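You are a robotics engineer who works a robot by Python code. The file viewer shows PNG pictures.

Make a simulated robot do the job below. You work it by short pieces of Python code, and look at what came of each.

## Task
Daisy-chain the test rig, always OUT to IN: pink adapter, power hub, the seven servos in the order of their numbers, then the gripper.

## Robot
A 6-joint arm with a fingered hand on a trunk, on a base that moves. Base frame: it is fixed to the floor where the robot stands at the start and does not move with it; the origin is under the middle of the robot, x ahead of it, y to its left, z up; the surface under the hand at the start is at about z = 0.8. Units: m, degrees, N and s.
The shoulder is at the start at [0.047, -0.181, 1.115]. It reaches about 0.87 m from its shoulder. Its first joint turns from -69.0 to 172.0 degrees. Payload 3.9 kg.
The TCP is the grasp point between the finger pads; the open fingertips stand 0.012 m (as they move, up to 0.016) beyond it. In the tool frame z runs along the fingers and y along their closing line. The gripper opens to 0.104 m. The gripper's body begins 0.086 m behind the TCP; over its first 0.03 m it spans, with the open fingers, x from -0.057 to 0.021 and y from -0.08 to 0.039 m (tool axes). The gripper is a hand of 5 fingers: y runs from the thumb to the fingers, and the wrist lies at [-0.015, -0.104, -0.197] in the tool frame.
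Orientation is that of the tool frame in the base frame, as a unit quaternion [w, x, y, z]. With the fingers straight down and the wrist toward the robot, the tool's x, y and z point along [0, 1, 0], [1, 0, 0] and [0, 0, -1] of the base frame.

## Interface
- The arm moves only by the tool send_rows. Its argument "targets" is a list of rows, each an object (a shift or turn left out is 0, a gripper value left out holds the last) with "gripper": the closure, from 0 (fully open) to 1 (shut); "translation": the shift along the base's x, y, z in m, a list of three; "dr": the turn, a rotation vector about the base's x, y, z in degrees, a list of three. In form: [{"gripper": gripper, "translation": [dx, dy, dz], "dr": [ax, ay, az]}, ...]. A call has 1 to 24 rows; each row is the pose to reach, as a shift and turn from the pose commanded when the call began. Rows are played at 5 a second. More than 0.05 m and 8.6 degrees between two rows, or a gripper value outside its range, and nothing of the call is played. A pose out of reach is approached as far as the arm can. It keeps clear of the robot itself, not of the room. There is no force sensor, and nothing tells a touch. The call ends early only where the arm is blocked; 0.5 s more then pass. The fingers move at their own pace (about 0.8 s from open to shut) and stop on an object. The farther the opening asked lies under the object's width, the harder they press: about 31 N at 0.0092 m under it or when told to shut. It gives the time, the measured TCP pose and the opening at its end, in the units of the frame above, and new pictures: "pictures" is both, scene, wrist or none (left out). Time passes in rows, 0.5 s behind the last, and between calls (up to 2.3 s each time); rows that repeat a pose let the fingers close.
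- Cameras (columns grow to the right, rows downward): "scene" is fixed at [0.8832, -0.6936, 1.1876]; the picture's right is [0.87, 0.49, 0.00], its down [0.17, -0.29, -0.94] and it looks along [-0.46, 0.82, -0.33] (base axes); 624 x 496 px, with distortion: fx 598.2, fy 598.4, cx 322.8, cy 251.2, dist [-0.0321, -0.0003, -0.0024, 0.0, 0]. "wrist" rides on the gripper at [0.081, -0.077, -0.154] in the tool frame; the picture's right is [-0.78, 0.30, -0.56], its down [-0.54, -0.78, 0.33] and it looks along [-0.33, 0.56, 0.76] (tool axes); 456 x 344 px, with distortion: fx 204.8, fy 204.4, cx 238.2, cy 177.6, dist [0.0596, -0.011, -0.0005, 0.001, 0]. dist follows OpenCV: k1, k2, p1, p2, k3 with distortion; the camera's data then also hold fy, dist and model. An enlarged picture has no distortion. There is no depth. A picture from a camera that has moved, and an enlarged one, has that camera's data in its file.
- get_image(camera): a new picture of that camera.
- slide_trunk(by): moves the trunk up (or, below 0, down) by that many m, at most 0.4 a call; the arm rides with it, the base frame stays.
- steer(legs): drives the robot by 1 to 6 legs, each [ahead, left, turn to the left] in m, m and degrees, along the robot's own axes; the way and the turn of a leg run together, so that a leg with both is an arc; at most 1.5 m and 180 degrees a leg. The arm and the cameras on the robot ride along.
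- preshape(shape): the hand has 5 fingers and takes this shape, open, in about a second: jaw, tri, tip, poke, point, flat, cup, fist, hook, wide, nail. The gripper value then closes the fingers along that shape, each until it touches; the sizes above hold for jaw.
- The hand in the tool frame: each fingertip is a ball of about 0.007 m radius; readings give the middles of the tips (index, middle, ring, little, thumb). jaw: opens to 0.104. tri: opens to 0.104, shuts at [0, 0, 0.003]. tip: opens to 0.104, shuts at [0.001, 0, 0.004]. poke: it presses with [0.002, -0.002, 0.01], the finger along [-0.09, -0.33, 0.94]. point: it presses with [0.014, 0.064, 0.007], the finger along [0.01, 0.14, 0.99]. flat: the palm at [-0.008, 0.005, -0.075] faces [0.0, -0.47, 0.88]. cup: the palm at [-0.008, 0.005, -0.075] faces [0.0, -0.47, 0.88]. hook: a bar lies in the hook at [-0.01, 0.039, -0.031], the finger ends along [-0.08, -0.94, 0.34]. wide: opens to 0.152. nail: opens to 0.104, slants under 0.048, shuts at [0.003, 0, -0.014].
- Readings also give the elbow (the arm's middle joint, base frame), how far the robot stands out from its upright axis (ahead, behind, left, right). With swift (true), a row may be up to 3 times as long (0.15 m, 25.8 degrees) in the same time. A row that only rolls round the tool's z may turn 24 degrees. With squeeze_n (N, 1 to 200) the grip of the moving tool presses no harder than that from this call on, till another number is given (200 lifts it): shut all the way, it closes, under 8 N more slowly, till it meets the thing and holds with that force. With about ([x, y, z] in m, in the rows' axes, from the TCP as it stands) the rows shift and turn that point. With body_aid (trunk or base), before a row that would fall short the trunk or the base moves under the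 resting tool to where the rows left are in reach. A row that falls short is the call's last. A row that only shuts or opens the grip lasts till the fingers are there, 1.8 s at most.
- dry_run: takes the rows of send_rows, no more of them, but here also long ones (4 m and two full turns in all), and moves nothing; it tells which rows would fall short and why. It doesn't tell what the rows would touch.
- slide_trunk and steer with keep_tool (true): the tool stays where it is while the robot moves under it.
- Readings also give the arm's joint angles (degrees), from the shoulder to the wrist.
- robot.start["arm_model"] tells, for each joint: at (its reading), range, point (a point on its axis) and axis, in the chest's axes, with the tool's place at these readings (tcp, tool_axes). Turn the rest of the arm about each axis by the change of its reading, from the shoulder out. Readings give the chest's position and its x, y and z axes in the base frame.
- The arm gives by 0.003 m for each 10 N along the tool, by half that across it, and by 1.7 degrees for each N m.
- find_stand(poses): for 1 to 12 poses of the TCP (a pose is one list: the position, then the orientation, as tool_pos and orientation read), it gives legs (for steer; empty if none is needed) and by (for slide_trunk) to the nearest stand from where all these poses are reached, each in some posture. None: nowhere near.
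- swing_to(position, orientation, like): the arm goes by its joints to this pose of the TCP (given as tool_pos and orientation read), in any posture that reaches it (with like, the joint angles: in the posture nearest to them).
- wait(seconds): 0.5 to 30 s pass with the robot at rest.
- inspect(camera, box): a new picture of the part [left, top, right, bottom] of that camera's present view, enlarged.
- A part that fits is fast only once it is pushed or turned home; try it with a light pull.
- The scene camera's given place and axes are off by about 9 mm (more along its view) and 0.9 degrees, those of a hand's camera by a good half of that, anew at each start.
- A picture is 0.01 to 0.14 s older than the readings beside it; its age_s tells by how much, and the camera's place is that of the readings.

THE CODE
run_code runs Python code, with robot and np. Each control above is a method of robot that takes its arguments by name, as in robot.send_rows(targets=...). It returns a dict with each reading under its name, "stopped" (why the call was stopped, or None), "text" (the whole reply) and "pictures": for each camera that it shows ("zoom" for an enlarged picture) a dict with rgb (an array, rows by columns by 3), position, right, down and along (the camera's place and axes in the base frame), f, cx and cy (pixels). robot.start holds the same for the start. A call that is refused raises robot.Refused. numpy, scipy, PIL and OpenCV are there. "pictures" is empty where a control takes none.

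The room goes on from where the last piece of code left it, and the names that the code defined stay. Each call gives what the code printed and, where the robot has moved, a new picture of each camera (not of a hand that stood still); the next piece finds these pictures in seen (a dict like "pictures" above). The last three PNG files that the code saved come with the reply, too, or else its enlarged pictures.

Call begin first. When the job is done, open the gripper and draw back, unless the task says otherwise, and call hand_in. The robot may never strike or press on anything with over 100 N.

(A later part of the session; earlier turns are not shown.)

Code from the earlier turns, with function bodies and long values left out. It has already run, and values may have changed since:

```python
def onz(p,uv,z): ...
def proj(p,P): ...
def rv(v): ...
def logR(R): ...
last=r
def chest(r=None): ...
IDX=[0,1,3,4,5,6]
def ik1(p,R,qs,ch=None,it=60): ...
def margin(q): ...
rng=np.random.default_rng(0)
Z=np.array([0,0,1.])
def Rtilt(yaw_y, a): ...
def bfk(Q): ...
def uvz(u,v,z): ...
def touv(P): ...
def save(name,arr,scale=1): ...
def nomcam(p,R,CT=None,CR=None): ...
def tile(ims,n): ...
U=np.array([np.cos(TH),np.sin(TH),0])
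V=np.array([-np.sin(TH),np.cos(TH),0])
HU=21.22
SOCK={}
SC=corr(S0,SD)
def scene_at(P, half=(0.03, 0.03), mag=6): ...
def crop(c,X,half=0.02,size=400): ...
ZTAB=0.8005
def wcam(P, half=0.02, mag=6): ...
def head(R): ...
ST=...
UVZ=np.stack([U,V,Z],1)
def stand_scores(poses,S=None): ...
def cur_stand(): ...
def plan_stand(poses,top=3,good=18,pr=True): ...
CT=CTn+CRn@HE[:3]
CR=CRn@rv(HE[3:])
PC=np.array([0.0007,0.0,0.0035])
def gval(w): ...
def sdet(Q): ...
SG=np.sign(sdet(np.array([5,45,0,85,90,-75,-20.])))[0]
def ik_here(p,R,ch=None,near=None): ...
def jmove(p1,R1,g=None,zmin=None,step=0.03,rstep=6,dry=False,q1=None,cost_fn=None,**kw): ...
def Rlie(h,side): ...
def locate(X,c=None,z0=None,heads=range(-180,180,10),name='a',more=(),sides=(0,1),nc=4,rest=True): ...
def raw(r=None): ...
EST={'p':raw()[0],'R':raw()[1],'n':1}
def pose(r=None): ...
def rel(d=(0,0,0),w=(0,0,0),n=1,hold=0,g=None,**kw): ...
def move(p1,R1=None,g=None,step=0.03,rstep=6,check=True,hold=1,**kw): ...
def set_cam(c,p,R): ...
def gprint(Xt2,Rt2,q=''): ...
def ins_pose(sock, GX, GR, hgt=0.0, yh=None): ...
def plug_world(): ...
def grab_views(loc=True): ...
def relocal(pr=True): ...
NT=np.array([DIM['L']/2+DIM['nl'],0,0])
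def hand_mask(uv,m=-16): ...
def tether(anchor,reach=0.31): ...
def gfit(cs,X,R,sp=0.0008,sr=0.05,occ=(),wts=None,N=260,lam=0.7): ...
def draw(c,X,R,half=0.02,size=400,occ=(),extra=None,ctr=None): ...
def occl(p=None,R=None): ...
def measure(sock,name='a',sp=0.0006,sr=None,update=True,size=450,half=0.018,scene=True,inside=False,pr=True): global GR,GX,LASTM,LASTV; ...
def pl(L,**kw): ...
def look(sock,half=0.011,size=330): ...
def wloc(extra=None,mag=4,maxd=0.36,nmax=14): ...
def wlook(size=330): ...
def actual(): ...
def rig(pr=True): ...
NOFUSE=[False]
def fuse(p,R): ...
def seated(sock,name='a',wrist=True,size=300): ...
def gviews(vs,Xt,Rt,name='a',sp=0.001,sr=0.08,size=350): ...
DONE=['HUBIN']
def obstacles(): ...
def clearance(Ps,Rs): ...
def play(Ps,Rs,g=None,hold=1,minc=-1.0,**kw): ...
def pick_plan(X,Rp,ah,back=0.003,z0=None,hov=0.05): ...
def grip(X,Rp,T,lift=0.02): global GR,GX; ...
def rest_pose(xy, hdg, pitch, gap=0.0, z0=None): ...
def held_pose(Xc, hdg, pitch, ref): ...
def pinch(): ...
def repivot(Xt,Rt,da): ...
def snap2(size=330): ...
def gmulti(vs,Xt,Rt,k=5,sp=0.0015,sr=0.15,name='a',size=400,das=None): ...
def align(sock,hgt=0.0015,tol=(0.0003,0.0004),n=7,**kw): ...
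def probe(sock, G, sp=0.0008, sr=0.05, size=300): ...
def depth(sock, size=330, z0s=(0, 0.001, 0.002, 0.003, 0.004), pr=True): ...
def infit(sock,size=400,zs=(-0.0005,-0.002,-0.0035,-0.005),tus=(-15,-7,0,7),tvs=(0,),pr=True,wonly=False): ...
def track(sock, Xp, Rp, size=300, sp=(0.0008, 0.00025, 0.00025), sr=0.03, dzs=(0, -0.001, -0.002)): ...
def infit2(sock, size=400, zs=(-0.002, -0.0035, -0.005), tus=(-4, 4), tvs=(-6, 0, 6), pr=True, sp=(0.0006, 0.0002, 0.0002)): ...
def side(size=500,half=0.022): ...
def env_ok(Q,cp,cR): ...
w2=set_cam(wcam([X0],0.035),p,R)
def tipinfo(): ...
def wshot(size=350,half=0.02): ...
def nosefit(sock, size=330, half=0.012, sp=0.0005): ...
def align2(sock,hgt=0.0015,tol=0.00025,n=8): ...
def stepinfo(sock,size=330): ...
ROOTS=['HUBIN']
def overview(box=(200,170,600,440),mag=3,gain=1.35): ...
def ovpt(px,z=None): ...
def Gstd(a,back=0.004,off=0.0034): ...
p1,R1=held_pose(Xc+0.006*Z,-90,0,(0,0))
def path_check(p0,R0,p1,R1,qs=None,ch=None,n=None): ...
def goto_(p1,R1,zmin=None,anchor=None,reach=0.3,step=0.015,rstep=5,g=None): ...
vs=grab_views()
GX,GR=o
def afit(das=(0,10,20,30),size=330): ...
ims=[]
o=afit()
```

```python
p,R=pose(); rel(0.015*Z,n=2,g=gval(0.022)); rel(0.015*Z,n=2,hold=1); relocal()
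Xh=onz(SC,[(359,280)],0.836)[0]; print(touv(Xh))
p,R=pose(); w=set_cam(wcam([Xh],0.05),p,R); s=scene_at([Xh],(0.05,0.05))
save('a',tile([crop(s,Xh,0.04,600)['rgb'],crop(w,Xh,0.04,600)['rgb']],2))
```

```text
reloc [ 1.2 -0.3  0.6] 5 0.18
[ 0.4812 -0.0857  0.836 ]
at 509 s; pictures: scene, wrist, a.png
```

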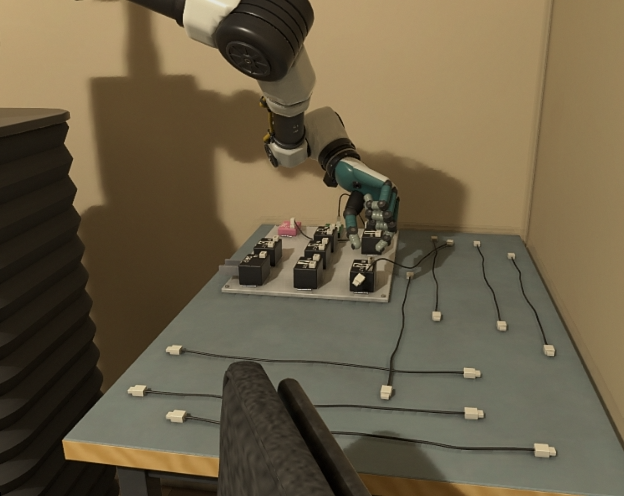

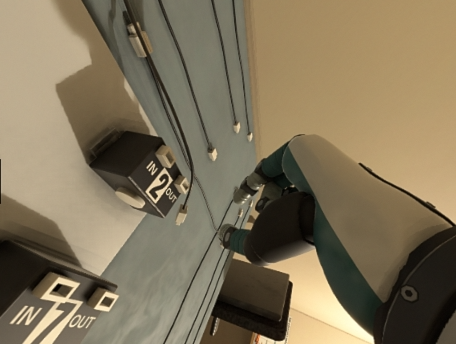

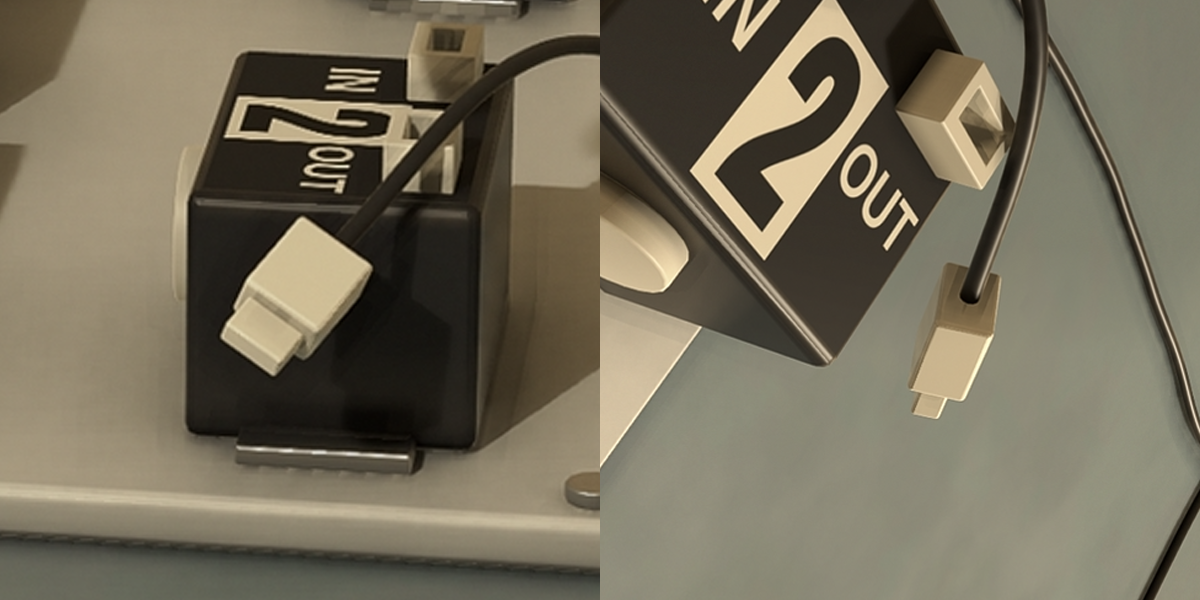

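```python
def triang(cs,pxs):
    A=np.zeros((3,3)); b=np.zeros(3)
    for c,px in zip(cs,pxs):
        d=onz(c,[px],c['position'][2]-0.1)[0]-c['position']; d/=np.linalg.norm(d); M=np.eye(3)-np.outer(d,d); A+=M; b+=M@c['position']
    return np.linalg.solve(A,b)
ks,kw_=crop(s,Xh,0.04,600),crop(w,Xh,0.04,600)
tip_=triang([ks,kw_],[(248,355),(326,416)]); rear_=triang([ks,kw_],[(337,243),(371,297)]); print(touv(tip_),touv(rear_),np.linalg.norm(tip_-rear_))
def fit6(cs,tip_,rear_,rolls=range(0,180,20),occ=(),sp=0.0012):
    n=tip_-rear_; n/=np.linalg.norm(n); Xc=(tip_+rear_)/2-0.003*n; y=np.cross(Z,n); y/=np.linalg.norm(y); out=[]
    for r in rolls:
        R0=rv(n*np.radians(r))@np.stack([n,y,np.cross(n,y)],1); X,R,q=gfit(cs,Xc,R0,sp,0.15,occ,N=160); out.append((sum((a-0.3)*b for a,b in q),X,R,q))
    out.sort(key=lambda x:-x[0]); X,R,q=gfit(cs,out[0][1],out[0][2],0.0005,0.04,occ); return X,R,q
X,Rp,q=fit6([s,w],tip_,rear_); print(touv(X),head(Rp),np.degrees(np.arcsin(Rp[2])),q); Xl,Rl=X,Rp
save('a',tile([draw(s,X,Rp,0.02,450),draw(w,X,Rp,0.02,450)],2))
def grasp3(X,Rp,a,k,sg,back=0.003,off=0.0):
    # free grip: closing axis along plug axis k (1 width, 2 thickness) with sign sg
    n=Rp[:,0]; y=Rp[:,k]*sg; e3=np.cross(n,y); ar=np.radians(a); z=np.sin(ar)*n-np.cos(ar)*e3; R=np.stack([np.cross(y,z),y,z],1)
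    return X-back*n+off*e3-R@(PC+[0,-0.001,0]),R
for k in (1,2):
  for sg in (1,-1):
    for a_ in (50,60,70,80,90,105,120):
        pk,Rk=grasp3(X,Rp,a_,k,sg); cl=clearance([pk],[Rk])
        if cl[0]>-3:
            sc,Qs=stand_scores([(pk,Rk)]); print(k,sg,a_,cl,(sc>8).sum(),round(stand_scores([(pk,Rk)],cur_stand()[None])[0][0]),'y',touv(Rk[:,1]).round(2),'z',touv(Rk[:,2]).round(2))
```

```text
[ 0.4754 -0.1066  0.8359] [ 0.4856 -0.0868  0.8446] 0.023959466420209876
[ 0.4823 -0.0936  0.8407] -118.72776880683627 [-23.2016 -27.9068  52.2822] [(0.81, 129), (0.58, 103)]
1 1 50 (14.6, '2', 0) 75 -99 y [ 0.85 -0.24 -0.47] z [-0.52 -0.27 -0.81]
1 1 60 (12.3, '2', 0) 49 8 y [ 0.85 -0.24 -0.47] z [-0.52 -0.43 -0.74]
1 1 70 (10.2, '2', 0) 30 16 y [ 0.85 -0.24 -0.47] z [-0.51 -0.57 -0.64]
1 1 80 (8.3, '2', 0) 18 7 y [ 0.85 -0.24 -0.47] z [-0.48 -0.7  -0.53]
1 1 90 (4.8, '2OUT', 11) 11 6 y [ 0.85 -0.24 -0.47] z [-0.44 -0.81 -0.39]
1 1 105 (-2.7, '2OUT', 11) 0 -99 y [ 0.85 -0.24 -0.47] z [-0.35 -0.92 -0.18]
at 509 s; pictures: a.png
```

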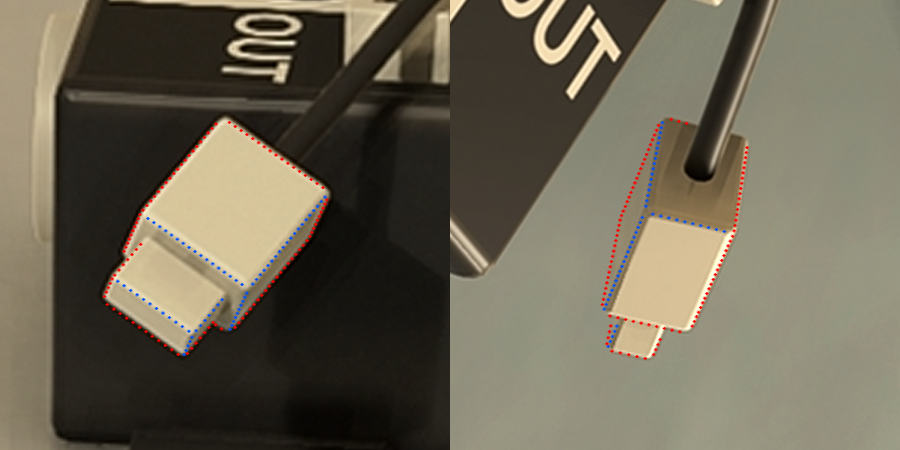

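```python
goto_(uvz(0.51,-0.07,0.89),Rtilt(HU+5,15),zmin=0.885); relocal(); p,R=pose(); w2=set_cam(wcam([Xl],0.03),p,R); s=scene_at([Xl],(0.03,0.03))
X,Rp,q=gfit([s,w2],Xl,Rl,0.0015,0.06,occl(),N=300); X,Rp,q=gfit([s,w2],X,Rp,0.0005,0.03,occl(),N=200); print(touv(X),head(Rp),np.degrees(np.arcsin(Rp[2])),q); Xl,Rl=X,Rp
save('a',tile([draw(s,X,Rp,0.02,450),draw(w2,X,Rp,0.02,450,occ=occl())],2))
pk,Rk=grasp3(Xl,Rl,72,1,1,back=0.003); ph=pk-0.025*Rk[:,2]+0.015*Z; print(clearance([pk,ph],[Rk,Rk]),jmove(ph,Rk,zmin=0.87,dry=True)[-1],path_check(ph,Rk,pk,Rk,qs=ik_here(ph,Rk)))
```

```text
Traceback (most recent call last):
  File "code173", line 1, in <module>
    goto_(uvz(0.51,-0.07,0.89),Rtilt(HU+5,15),zmin=0.885); relocal(); p,R=pose(); w2=set_cam(wcam([Xl],0.03),p,R); s=scene_at([Xl],(0.03,0.03))
    ~~~~~^^^^^^^^^^^^^^^^^^^^^^^^^^^^^^^^^^^^^^^^^^^^^^^^
  File "code168", line 13, in goto_
    return jmove(p1,R1,zmin=zmin,step=step,rstep=rstep,g=g,cost_fn=tether(anchor,reach))
  File "code38", line 22, in jmove
    qa=np.array(last['joint angles']); q1=ik_here(p1,R1) if q1 is None else q1; p0,R0=pose(); cp,cR=chest()
                                          ~~~~~~~^^^^^^^
  File "code36", line 12, in ik_here
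    if sc[i]<=0: raise RuntimeError('no IK: %s %s'%(Q[i].round(),sc))
                 ^^^^^^^^^^^^^^^^^^^^^^^^^^^^^^^^^^^^^^^^^^^^^^^^^^^^
RuntimeError: no IK: [-47.  66.   0. 116.  36. -87. 118.] [-99. -99. -99. -99.]
at 509 s; pictures: none, as the robot has not moved
```

```python
cands=[]
p0,R0=pose()
for y in (-30,-10,10,30,50):
    for ah in (0,15,30):
        for du,dv in ((0.03,0),(0.03,-0.03),(0.05,0.0),(0,-0.03)):
            P_=Xl+uvz(du,dv,0.045); R_=Rtilt(HU+y,ah); c=path_check(p0,R0,P_,R_)
            if c[0]:
                cam=P_+R_@CT; d=Xl-cam; d/=np.linalg.norm(d); uv=proj(nomcam(P_,R_,CT,CR),Xl)
                if not hand_mask(uv)[0]: cands.append((round(d[2],2),y,ah,du,dv,c[2][IDX].round().tolist()))
for c in sorted(cands)[:8]: print(c)
pk,Rk=grasp3(Xl,Rl,72,1,1,back=0.003); ph=pk-0.025*Rk[:,2]+0.015*Z; print(clearance([pk,ph],[Rk,Rk])); print(path_check(p0,R0,ph,Rk))
```

```text
(9.8, '2', 0)
(True, np.float64(4.771789812622032), array([ -14.8228,   62.8329,    0.    ,   70.474 ,   53.0931, -102.8843,   66.3727]), np.float64(12.115691525978349))
at 509 s; pictures: none, as the robot has not moved
```

```python
move(ph,Rk,step=0.012,rstep=4,g=gval(0.022)); relocal(); move(pk-0.012*Rk[:,2],Rk,step=0.008); w0=relocal()
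p,R=pose(); w2=set_cam(wcam([Xl],0.025),p,R); s=scene_at([Xl],(0.035,0.035))
X,Rp,q=gfit([s,w2],Xl,Rl,0.0012,0.04,occl(),N=300); print(touv(X-Xl)*1000,head(Rp),np.degrees(np.arcsin(Rp[2])),q); Xl,Rl=X,Rp
save('a',tile([draw(s,X,Rp,0.03,500,occ=occl(),extra=p+np.array(last['fingertips'])[[0,4]]@R.T),draw(w2,X,Rp,0.02,500,occ=occl())],2))
```

```text
reloc [ 0.2 -0.1 -0.4] 4 0.12
reloc [-0.5 -0.8 -0.4] 6 0.34
[-0.1087  0.1388 -0.0512] -118.31542724070079 [-23.1482 -27.8582  52.3636] [(0.81, 129), (0.6, 73)]
at 512 s; pictures: scene, wrist, a.png
```

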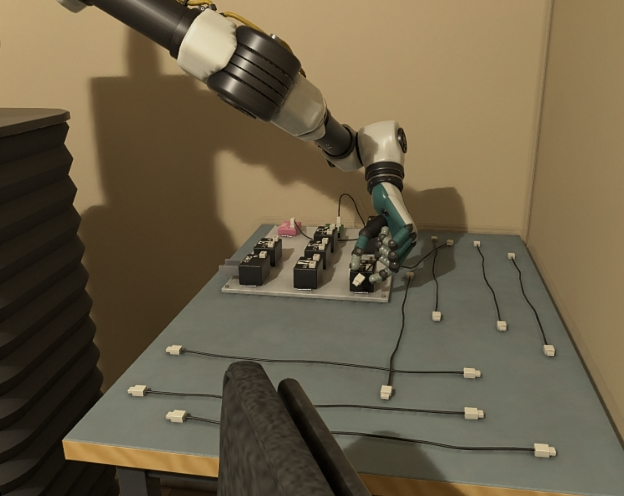

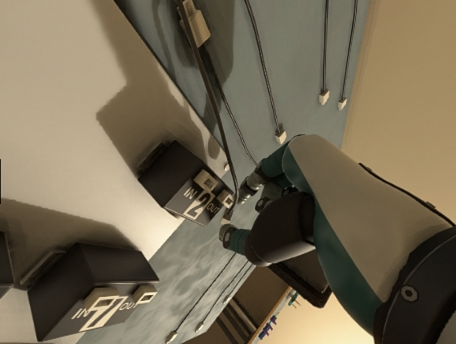

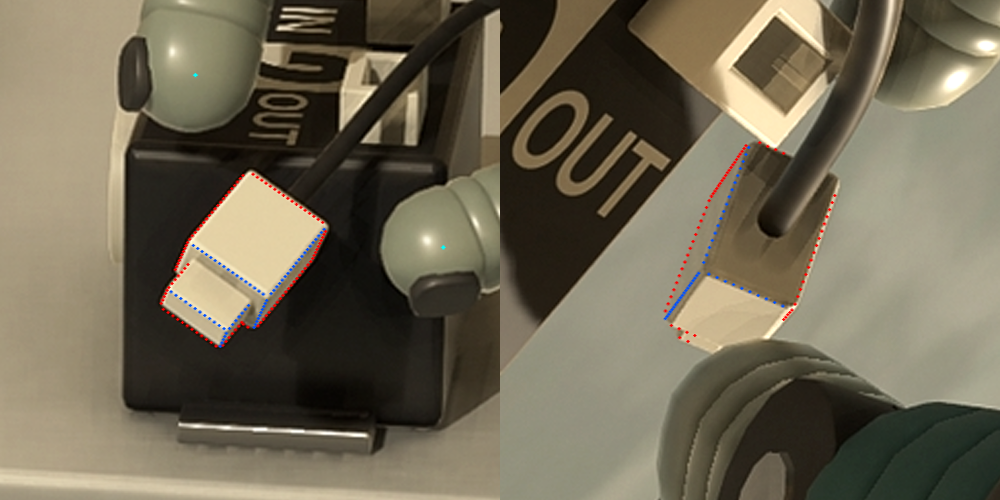

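```python
pk,Rk=grasp3(Xl,Rl,72,1,1,back=0.003); move(pk,Rk,step=0.004); relocal(); 
if np.linalg.norm(pose()[0]-pk)>0.0007: move(pk,Rk,step=0.004); relocal()
ims=[side(400,0.025)]; p,R=pose(); GX,GR=R.T@(Xl-p),R.T@Rl
rel(g=1.0,squeeze_n=7); rel(hold=3); print(tipinfo()); ims.append(side(400,0.025))
rel(0.02*Z,n=4,hold=1); print(tipinfo())
vs=grab_views(); o=gmulti(vs,GX,GR,k=5,sp=0.001,sr=0.08,das=(0,-10,10),name=None); GX,GR=o; oc=occl(np.zeros(3),np.eye(3))
save('a',tile(ims+[draw(c,GX,GR,0.02,400,occ=oc) for c in vs],4))
```

```text
reloc [-0.   0.2  1. ] 5 0.34
reloc [ 0.4 -1.  -0.4] 5 0.19
idx [0.6, 9.7, 3.3] th [-0.5, -12.8, 2.2] d 22.6 w 6.4
idx [0.6, 9.7, 3.3] th [-0.5, -12.8, 2.2] d 22.6 w 6.4
reloc [ 0.7 -1.1 -0.9] 6 0.11
in hand [-0.1 -1.1  6.5] W a 71.4 n.y -1.1 roll 2.3 pinch in plug [-3.1  1.   0.2] [(0.78, 98), (0.61, 46)]
at 517 s; pictures: scene, wrist, a.png
```

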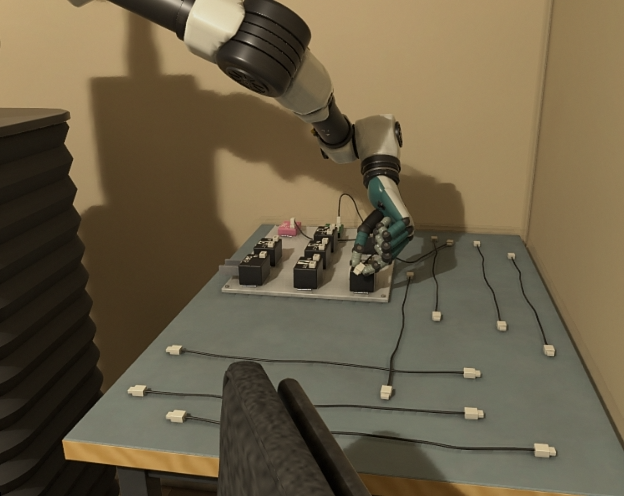

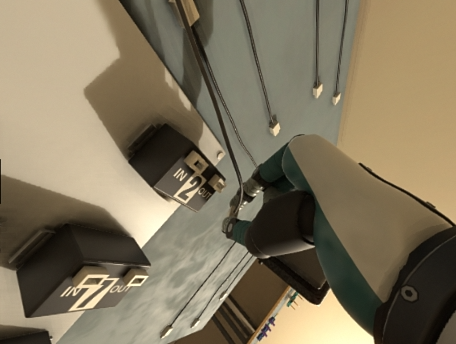

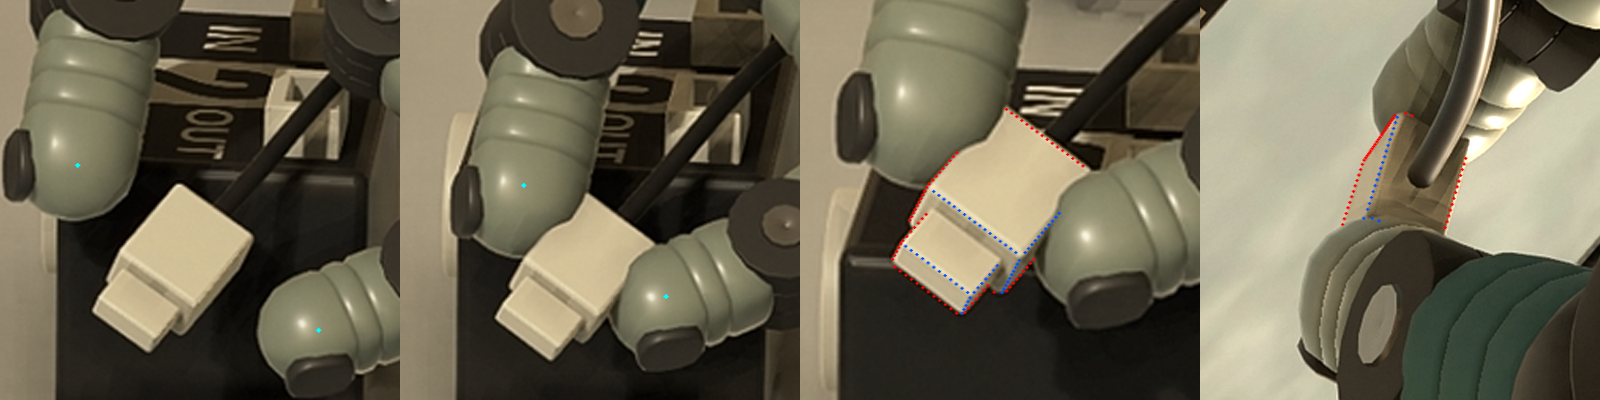

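```python
sock='HUBOUT'; G1=(GX.copy(),GR.copy()); vsA=vs
p,R=pose(); goto_(p+uvz(-0.01,0.02,0.04),R,zmin=0.86)
goto_(uvz(0.455,0.03,0.93),Rtilt(HU+40,5),zmin=0.90); print(last['joint angles'],tipinfo())
vs=grab_views(); o=gmulti(vs,GX,GR,k=3,sp=0.0006,sr=0.05,name='b',size=350); save('a',overview((220,130,520,330),3))
```

```text
Traceback (most recent call last):
  File "code177", line 3, in <module>
    goto_(uvz(0.455,0.03,0.93),Rtilt(HU+40,5),zmin=0.90); print(last['joint angles'],tipinfo())
    ~~~~~^^^^^^^^^^^^^^^^^^^^^^^^^^^^^^^^^^^^^^^^^^^^^^^
  File "code168", line 13, in goto_
    return jmove(p1,R1,zmin=zmin,step=step,rstep=rstep,g=g,cost_fn=tether(anchor,reach))
  File "code38", line 22, in jmove
    qa=np.array(last['joint angles']); q1=ik_here(p1,R1) if q1 is None else q1; p0,R0=pose(); cp,cR=chest()
                                          ~~~~~~~^^^^^^^
  File "code36", line 12, in ik_here
    if sc[i]<=0: raise RuntimeError('no IK: %s %s'%(Q[i].round(),sc))
                 ^^^^^^^^^^^^^^^^^^^^^^^^^^^^^^^^^^^^^^^^^^^^^^^^^^^^
RuntimeError: no IK: [-40.  86.   0. 141.  62. -69.  84.] [-99. -99. -99. -99.]
at 519 s; pictures: scene, wrist
```

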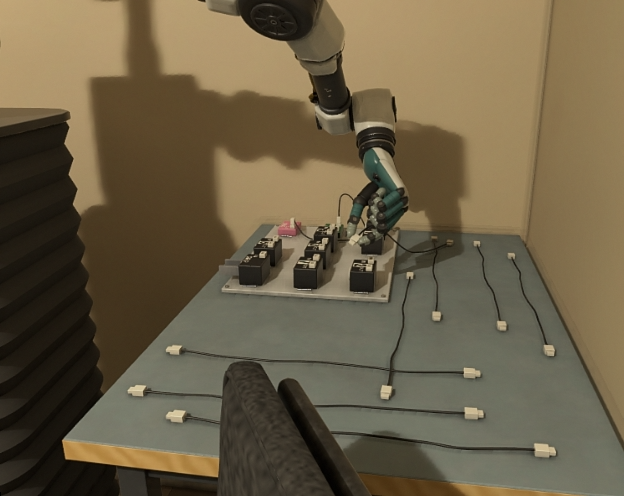

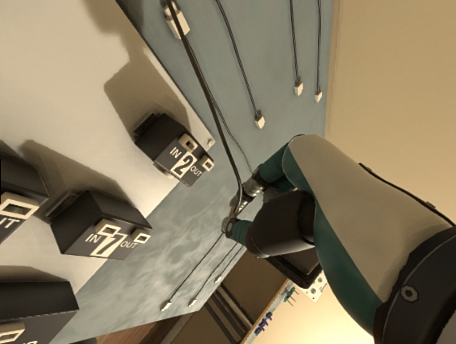

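```python
Xb,Rb_=locate(onz(SC,[(449,243)],ZTAB+0.005)[0],sides=(0,1),name='a'); anchor=Xb.copy()
pH,RH=ins_pose(sock,GX,GR,0.07); pH=pH-0.04*V+0.02*U
print(touv(pH)); T=jmove(pH,RH,zmin=0.90,dry=True,cost_fn=tether(anchor,0.3)); print(T.round(3))
```

```text
plug [0.6365 0.2304 0.8046] head -100.9 up [-0.01 -0.    1.  ] score 1.06 iou 0.78 next [(1.06, 0, 79), (1.01, 0, -101), (1.01, 0, 79)]
[0.4228 0.1843 0.9188]
q1 [-24.  81.  81. 122. -31. -24.] viol 0.00 z 0.904..0.919 u 0.42..0.48 v -0.07..0.18 det 0.12
[[ 0.477 -0.07   0.904]
 [ 0.467 -0.014  0.906]
 [ 0.458  0.03   0.91 ]
 [ 0.451  0.065  0.913]
 [ 0.445  0.094  0.915]
 [ 0.44   0.119  0.915]
 [ 0.435  0.141  0.915]
 [ 0.43   0.163  0.916]
 [ 0.423  0.184  0.919]]
at 519 s; pictures: a.png
```

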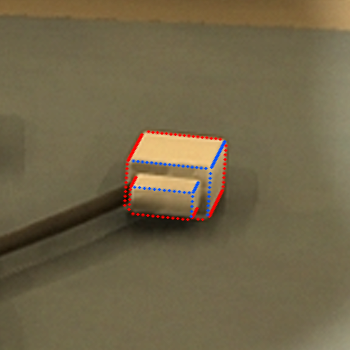

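```python
pH,RH=ins_pose(sock,GX,GR,0.05); pH=pH-0.025*V+0.01*U
jmove(pH,RH,zmin=0.90,cost_fn=tether(anchor,0.3),step=0.015); print(last['joint angles'],tipinfo())
vs=grab_views(); o=gmulti(vs,GX,GR,k=3,sp=0.0006,sr=0.05,name='b',size=350); save('a',overview((250,130,500,300),4))
```

```text
[-16.2, 72.1, 0.0, 81.4, 103.3, -35.5, -14.8] idx [0.6, 9.7, 3.3] th [0.5, -12.0, 3.6] d 21.7 w 6.0
reloc [-0.9  0.1 -0.1] 12 0.08
in hand [ 0.4 -1.7  6. ] W a 71.9 n.y -2.3 roll 2.6 pinch in plug [-2.5  1.6  0.6] [(0.66, 22), (0.66, 44)]
at 525 s; pictures: scene, wrist, b.png, a.png
```

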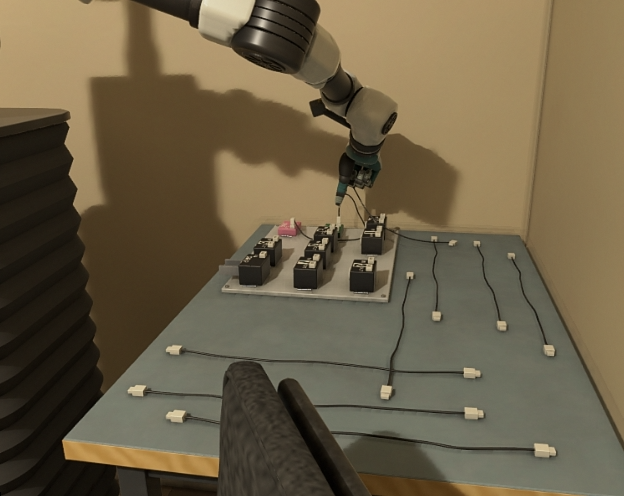

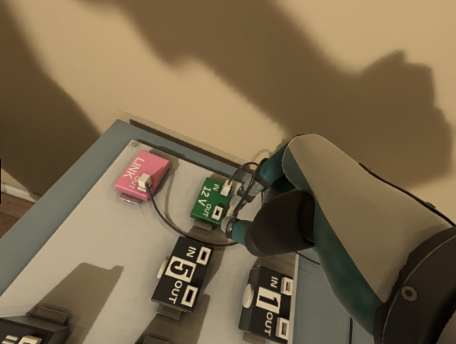

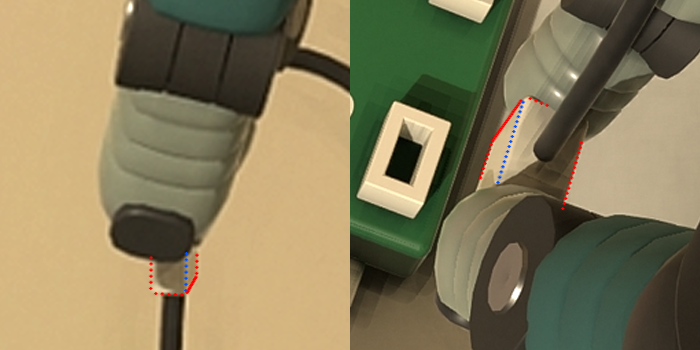

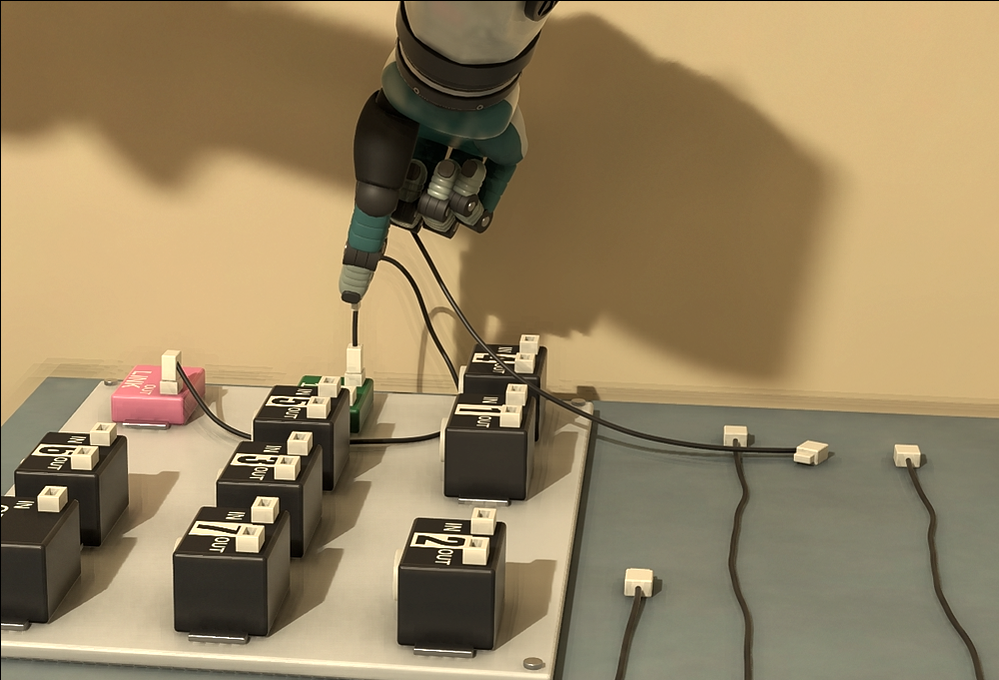

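```python
GX,GR=G1; p1,R1=ins_pose(sock,GX,GR,0.03); move(p1,R1,step=0.008); relocal()
p1,R1=ins_pose(sock,GX,GR,0.006); print(clearance([p1,p1-0.013*Z],[R1,R1])); move(p1,R1,step=0.005)
e,X,Rp=measure(sock,sp=0.0006,sr=(0.03,0.03,0.012),size=600,half=0.02); gprint(GX,GR); print(tipinfo(),last['joint angles'])
```

```text
reloc [0.1 0.7 0.6] 10 0.07
(5.4, 'HUBINplug', 0)
tip-sock [0.36 0.17 6.24] tilt [0. 0.] yaw -0.9 [(0.71, 23), (0.6, 45)] loc 10 | vs rigid [-0.4 -0.1  0.3] tips d 21.7 roll -0.0 ny 2.0
in hand [ 0.4 -1.2  6.3] W a 71.4 n.y -1.1 roll 1.1 pinch in plug [-2.7  1.2  0.7] 
idx [0.6, 9.7, 3.3] th [0.5, -12.0, 3.6] d 21.7 w 6.0 [0.1, 56.6, 0.0, 70.7, 88.2, -46.6, -19.2]
at 527 s; pictures: scene, wrist, a.png
```

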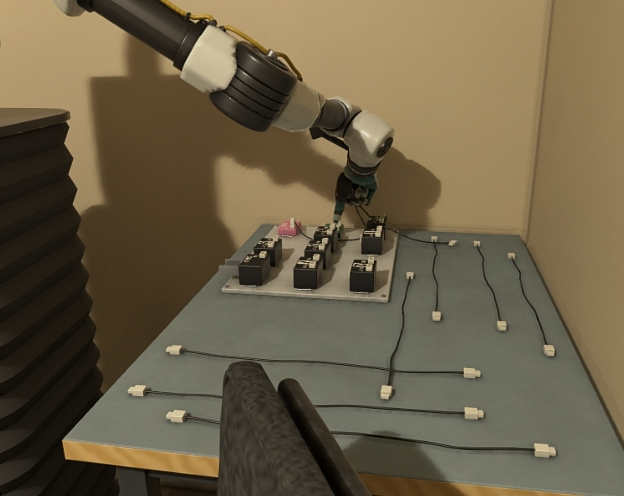

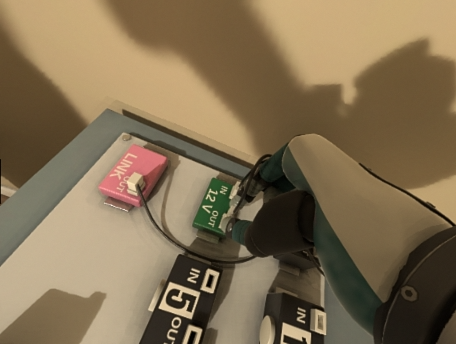

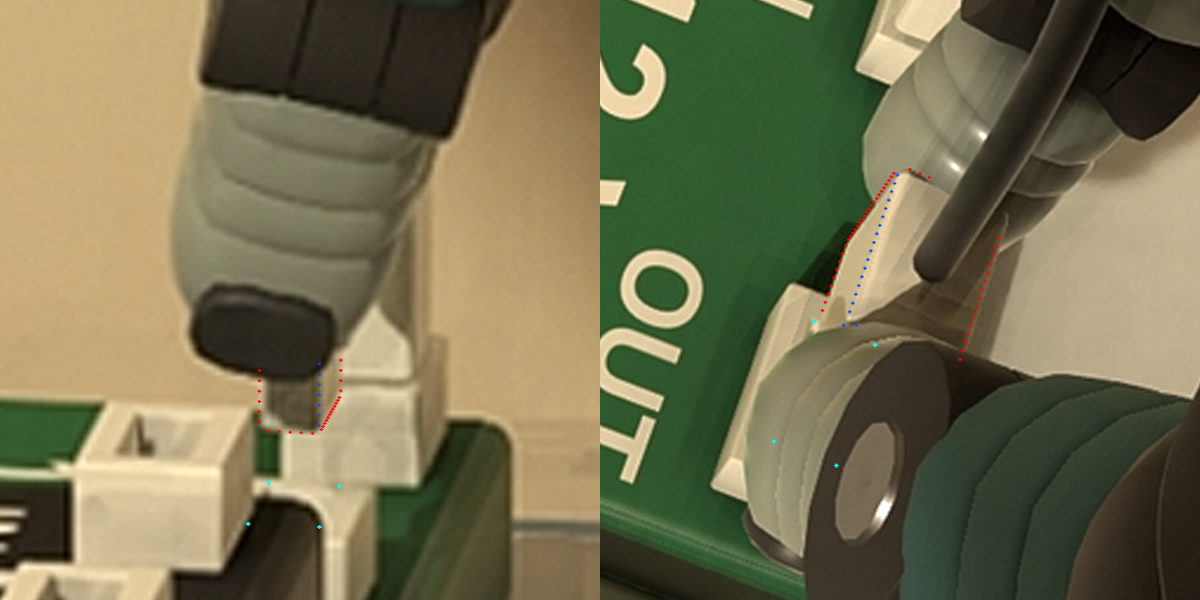

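```python
def push(sock,maxlag=5.5,size=260,nmax=11,first=True):
    NOFUSE[0]=True; ims=[]; zprev=None; log=[]
    for k in range(nmax):
        if k==0 and first: X,Rp=plug_world(); d=SOCK[sock]-0.0005*Z-(X+Rp@NT); d[:2]*=0.7
        elif k==0: d=-0.0015*Z
        else: d=-0.0015*Z-np.clip(0.6*e[0],-0.6,0.6)/1000*U-np.clip(0.6*e[1],-0.5,0.5)/1000*V
        rel(d,n=2,hold=1); p,R=actual(); e=touv(p+R@GX+R@GR@NT-SOCK[sock])*1000; lag=touv(p-pose()[0])*1000; f=np.array(last['fingertips'])
        print('rigid',e.round(1),'lag',lag.round(1),'d %.1f'%(np.linalg.norm(f[0]-f[4])*1000))
        c=SOCK[sock]+0.005*Z; s=scene_at([c],(0.02,0.02)); w=set_cam(wcam([p+R@GX],0.022),p,R); oc=occl(p,R)
        ims.append(np.vstack([draw(s,p+R@GX,R@GR,0.013,size,occ=oc,ctr=c),draw(w,p+R@GX,R@GR,0.014,size,occ=oc)]))
        if lag[2]>maxlag or e[2]<-8.2 or (zprev is not None and zprev<-5.8 and lag[2]>3.6): break
        zprev=e[2]
    idx=sorted(set(np.linspace(0,len(ims)-1,min(5,len(ims))).round().astype(int))); save('a',np.hstack([ims[i] for i in idx])); return e,lag
align2(sock,0.0025); print(nosefit(sock)[:3]); e,lag=push(sock)
```

```text
[ 0.11 -0.32  3.88] 10; [-0.43  0.12  1.86] 9; [ 0.41 -0.26  1.83] 9; [-0.24 -0.04  2.96] 9; 
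(np.float64(-0.05872419643773269), np.float64(0.28627615737574436), [(0.73, 22)])
rigid [-0.6  0.2  0.1] lag [-0.5  0.2  0.6] d 21.7
rigid [-0.4 -0.2 -1.3] lag [-0.7 -0.1  0.7] d 21.7
rigid [ 0.4  0.2 -2.1] lag [-0.1  0.2  1.4] d 21.7
rigid [ 0.2  0.7 -3.3] lag [-0.   0.8  1.7] d 21.7
rigid [ 0.8  0.4 -4.1] lag [0.7 0.9 2.4] d 21.7
rigid [ 0.3  0.5 -4.8] lag [0.6 1.2 3.2] d 21.7
rigid [-0.1  0.4 -5.6] lag [0.5 1.4 3.9] d 21.5
rigid [-0.5  0.1 -8. ] lag [-0.1  1.3  3. ] d 21.7
rigid [-0.2  0.1 -8.3] lag [-0.   1.4  4.2] d 21.7
at 537 s; pictures: scene, wrist, a.png
```

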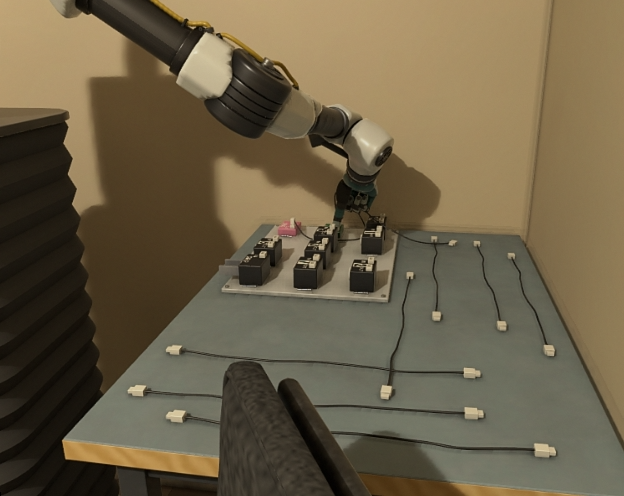

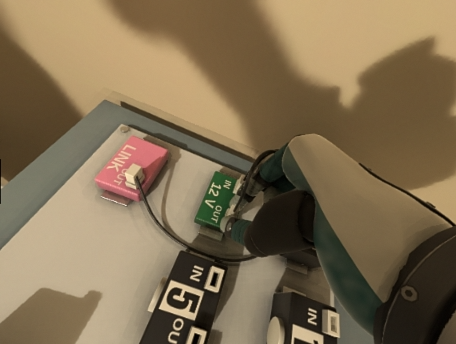

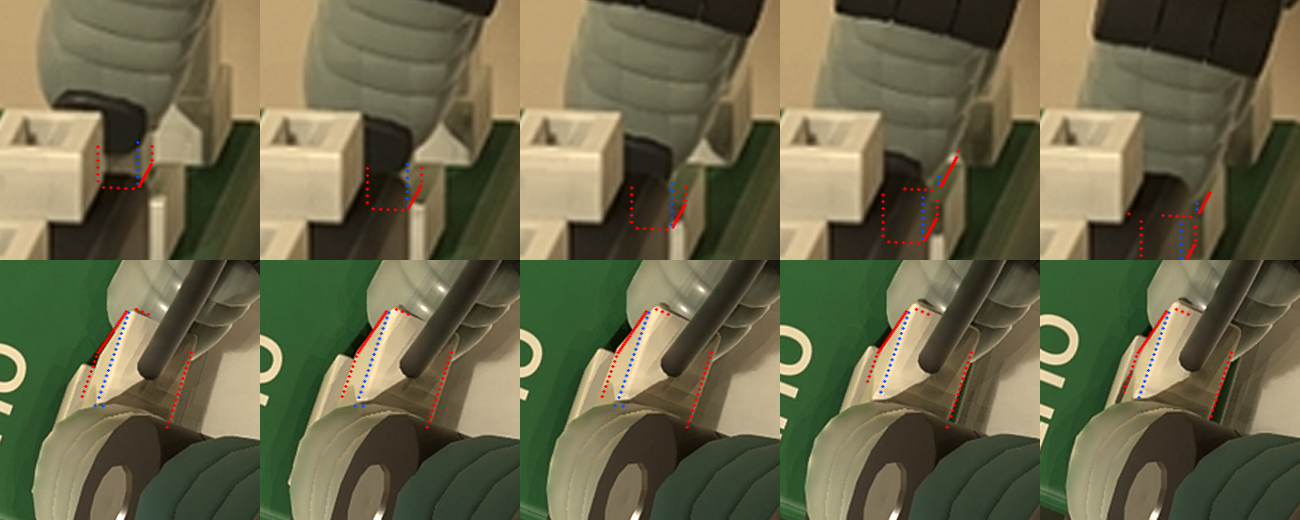

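```python
def finish(sock,lag,root,op=0.019,up=0.06,side_=(0,0)):
    rel(uvz(*(lag*[0.8,0.8,0.85]))/1000,n=3,hold=1); p0=actual()[0]
    rel(0.0035*Z,n=3,hold=1); p,R=actual(); print('pull: rose %.1f lag %.1f'%((p-p0)[2]*1000,(p-pose()[0])[2]*1000))
    rel(-0.0028*Z,n=2,hold=1); rel(g=gval(op),hold=1); NOFUSE[0]=False; EST.update(p=raw()[0],R=raw()[1],n=1)
    p,R=pose(); goto_(p-0.012*R[:,2]+0.006*Z,R,step=0.006); p,R=pose(); goto_(p+(up-0.016)*Z+uvz(*side_,0),R,step=0.012)
    e,im=seated(sock,name=None,size=350)
    if e[2]<-5.3: 
        DONE.append(sock)
        if root: ROOTS.append(sock)
    return e,im
e,im=finish(sock,lag,True,up=0.055); save('b',im); save('a',overview((250,130,500,300),4))
```

```text
pull: rose 1.0 lag -1.2
HUBOUT tip [ 0.01 -0.17 -6.11] tilt [ 1.4 -1.7] [(0.57, 85), (0.57, 81)]
at 543 s; pictures: scene, wrist, b.png, a.png
```

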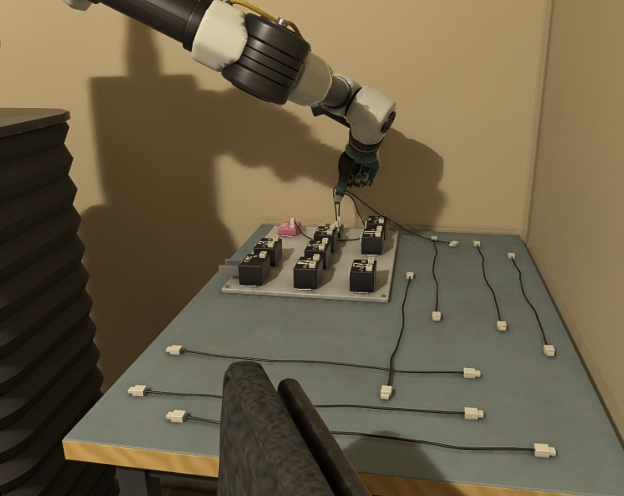

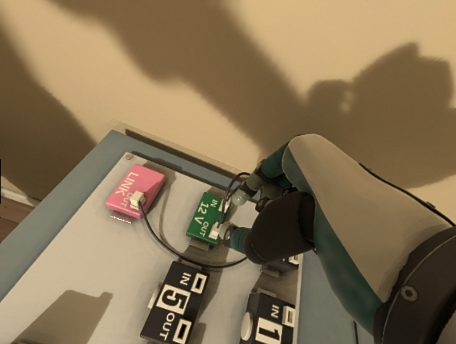

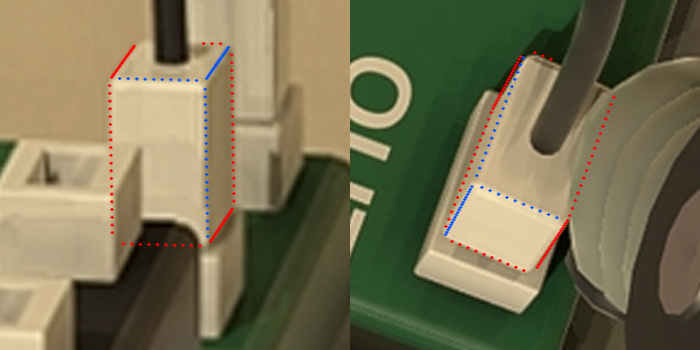

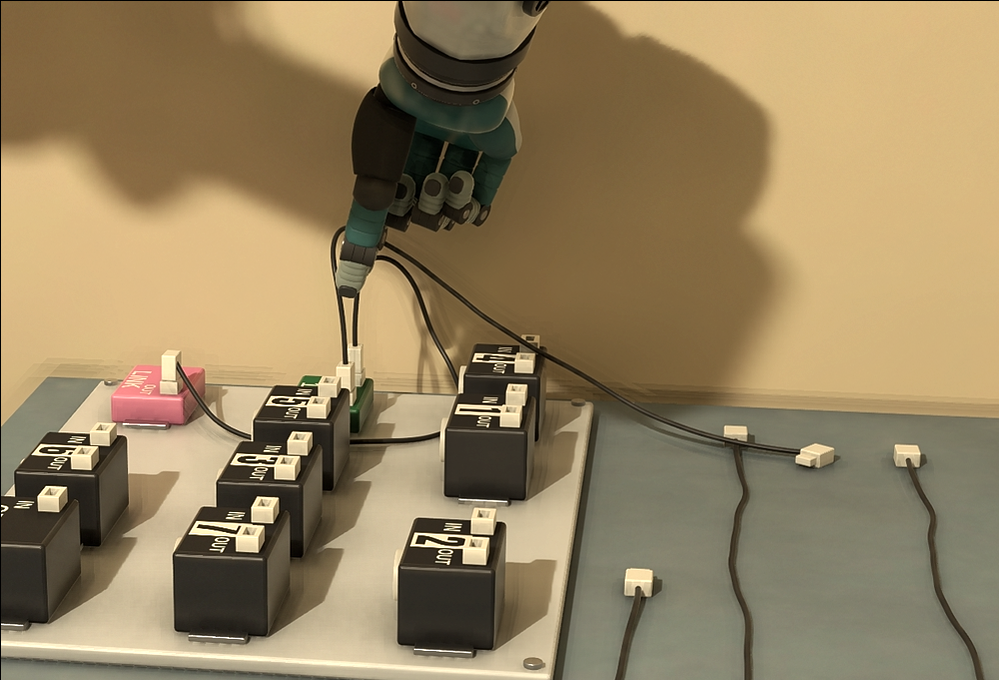

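```python
p,R=pose(); goto_(p+0.03*Z+0.015*U,Rtilt(HU+90,-28)); print(last['joint angles'])
p,R=pose(); goto_(p+0.02*Z+0.03*U-0.02*V,Rtilt(HU+90,-35)); print(last['joint angles'])
Xb,Rb_=locate(onz(SC,[(454,243)],ZTAB+0.005)[0],sides=(0,1),name='b'); save('a',overview((250,130,500,300),4))
```

```text
[6.3, 63.9, 0.0, 63.5, 104.0, -59.6, -23.8]
[16.4, 63.7, 0.0, 47.1, 108.2, -72.8, -31.9]
plug [0.646  0.2244 0.8047] head -125.8 up [0.01 0.03 1.  ] score 1.09 iou 0.88 next [(1.07, 0, -126), (1.04, 0, -126), (1.02, 0, -126)]
at 546 s; pictures: scene, wrist, b.png, a.png
```

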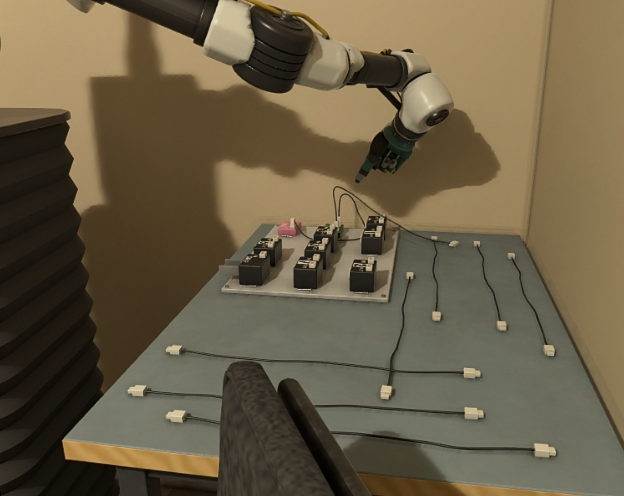

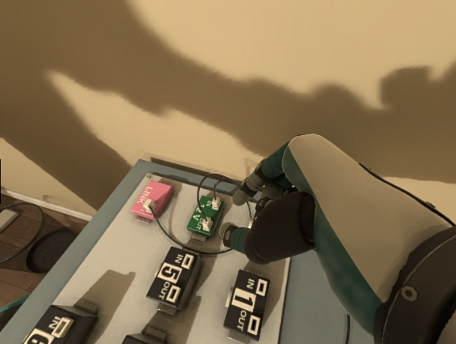

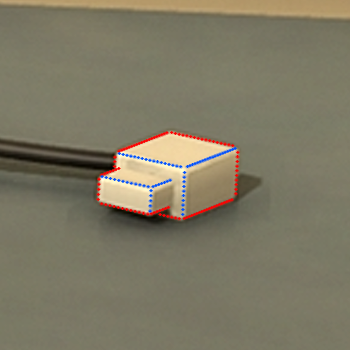

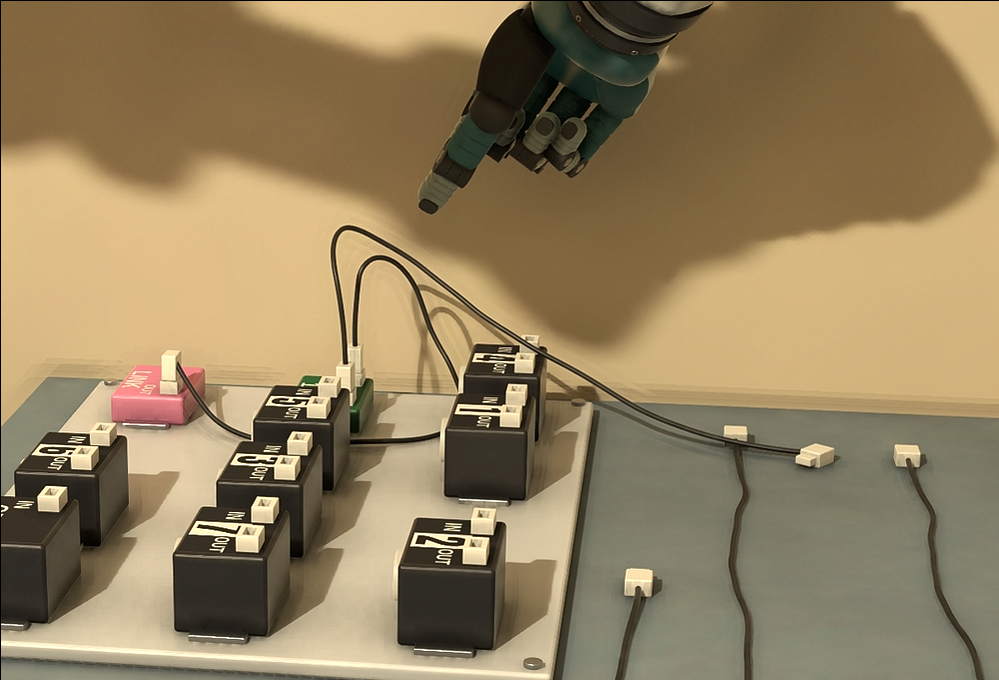

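```python
_obst0=obstacles if '_obst0' not in globals() else _obst0
def obstacles():
    nm,c,h=_obst0(); nm=list(nm); c=list(c); h=list(h)
    for n in ROOTS: nm.append(n+'root'); c.append(touv(SOCK[n])+[0,0,0.04]); h.append([0.002,0.002,0.026])
    nm.append('chair'); c.append([0.5,-0.62,0.8]); h.append([0.13,0.1,0.22])
    return nm,np.array(c),np.array(h)
_env0=env_ok if '_env0' not in globals() else _env0
def env_ok(Q,cp,cR):
    ok=_env0(Q,cp,cR); p,R,pts,_=bfk(Q); T=(np.einsum('nij,nkj->nki',cR,pts)+cp[:,None])@UVZ
    chain=np.concatenate([T[:,2:],(T[:,3:4]+T[:,4:5])/2,(T[:,2:3]+T[:,3:4])/2],1); rad=np.array([0.075,0.065,0.05,0.05,0.05,0.06])
    for n in ROOTS:
        t=touv(SOCK[n]); q=chain-t; q[...,2]=np.maximum(q[...,2]-0.08,0); ok&=(np.linalg.norm(q,axis=2)>rad+0.005).all(1)
    return ok
import time
def spots(sock,anchor,reach=0.29,ah=50,us=np.arange(0.56,0.75,0.03),vs_=np.arange(-0.25,0.26,0.05),hs=range(-150,151,30),ns=45,top=12,a=None):
    t0=time.time(); Pi=ins_pose(sock,*Gstd(a or ah),-0.006); Ph=ins_pose(sock,*Gstd(a or ah),0.03); sc,Qs=stand_scores([Pi,Ph]); idx=np.where(sc>9)[0]; idx=rng.permutation(idx)[:ns]; out=[]
    for u_ in us:
        for v_ in vs_:
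            X=uvz(u_,v_,ZTAB+0.004)
            if np.linalg.norm(X-anchor)>reach: continue
            for h in hs:
                pk,Rk,_=pick_plan(X,Rlie(h,0),ah,0.004); cl=clearance([pk+0.0012*Z],[Rk])
                if cl[0]<3: continue
                s2,Q2=stand_scores([(pk,Rk)],ST[idx]); m=np.minimum(s2,sc[idx]); i=m.argmax()
                if m[i]>5: out.append((round(m[i]),(m>5).sum(),round(u_,2),round(v_,2),h,ST[idx[i]].round(3).tolist(),cl[0]))
    out.sort(key=lambda x:-x[0]-0.3*x[1]); print(len(idx),len(out),round(time.time()-t0))
    for h in hs:
        o=[x for x in out if x[4]==h]
        if o: print(h,len(o),[(x[0],int(x[1]),float(x[2]),float(x[3])) for x in o[:6]],o[0][5])
    return out
anchor=SOCK['HUBOUT']+0.06*Z
out=spots('1IN',anchor,0.30)
```

```text
45 50 8
-120 4 [(11, 5, 0.56, -0.0), (11, 1, 0.59, 0.05), (9, 1, 0.62, 0.05), (8, 1, 0.56, 0.05)] [-0.015, -0.028, 85.0, 0.2]
-90 3 [(20, 8, 0.62, 0.05), (15, 3, 0.62, 0.1), (14, 1, 0.65, 0.1)] [-0.015, -0.028, 95.0, 0.2]
30 9 [(25, 38, 0.68, 0.2), (25, 36, 0.65, 0.2), (25, 35, 0.65, 0.25), (26, 31, 0.62, 0.25), (25, 34, 0.68, 0.25), (22, 34, 0.65, 0.15)] [-0.015, -0.123, 85.0, 0.1]
60 17 [(27, 44, 0.59, 0.2), (28, 37, 0.59, 0.25), (26, 40, 0.62, 0.2), (25, 41, 0.62, 0.15), (25, 38, 0.59, 0.15), (25, 35, 0.65, 0.15)] [-0.015, -0.075, 85.0, 0.2]
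90 16 [(25, 25, 0.56, 0.15), (26, 18, 0.56, 0.2), (25, 14, 0.59, 0.15), (22, 22, 0.56, 0.1), (25, 8, 0.56, 0.25), (21, 15, 0.59, 0.1)] [0.015, -0.17, 95.0, 0.1]
120 1 [(7, 1, 0.56, 0.05)] [0.015, -0.218, 95.0, 0.0]
at 546 s; pictures: none, as the robot has not moved
```

```python
def twist_poses(X,h0,Xt,h1,sg,dirn,tilt=0,n=7,hp=0.0082):
    dh=((h1-h0)%360) if dirn>0 else -((h0-h1)%360); L=[]
    for s in np.linspace(0,1,n):
        R=Rtilt(HU+h0+90*sg+dh*s,tilt); P=X+(Xt-X)*s; P[2]=ZTAB+hp; L.append((P-R@(PC+[0,-0.001,0]),R))
    return L,dh
def plan_twist(X,h0,Xt,h1,extra=()):
    best=[]
    for sg in (1,-1):
        for dirn in (1,-1):
            for tilt in (0,15,-12):
                L,dh=twist_poses(X,h0,Xt,h1,sg,dirn,tilt)
                if abs(dh)>230: continue
                cl=clearance([a for a,b in L],[b for a,b in L])
                if cl[0]<2: continue
                S,sc,Qs=plan_stand(L+[(L[0][0]+0.05*Z,L[0][1])]+list(extra),1,good=14,pr=False); best.append((min(sc,16)-abs(tilt)*0.05-np.linalg.norm((S-cur_stand())*[10,10,0.04,5]),sc,sg,dirn,tilt,S,cl))
    best.sort(key=lambda x:-x[0])
    for b in best[:3]: print(round(b[1]),b[2:5],b[5].round(3),b[6])
    return best[0]
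Xt=uvz(0.635,0.155,ZTAB+0.004)
pk2,Rk2,_=pick_plan(Xt,Rlie(65,0),51,0.004)
b=plan_twist(Xb,head(Rb_),Xt,65); b2=plan_twist(Xb,head(Rb_),Xt,65,extra=[(pk2,Rk2),ins_pose('1IN',*Gstd(51),-0.006)])
```

```text
13 (-1, -1, 15) [  0.015  -0.075 105.      0.2  ] (20.0, 'lwall', 31)
0 (1, 1, -12) [ -0.12   -0.123 115.      0.1  ] (2.5, 'bwall', 30)
-1 (-1, -1, 0) [  0.015  -0.123 115.      0.1  ] (16.3, 'bwall', 30)
11 (-1, -1, 15) [-0.015 -0.075 95.     0.1  ] (20.0, 'lwall', 31)
0 (1, 1, -12) [ -0.12   -0.123 115.      0.1  ] (2.5, 'bwall', 30)
-1 (-1, -1, 0) [  0.015  -0.123 115.      0.1  ] (16.3, 'bwall', 30)
at 546 s; pictures: none, as the robot has not moved
```

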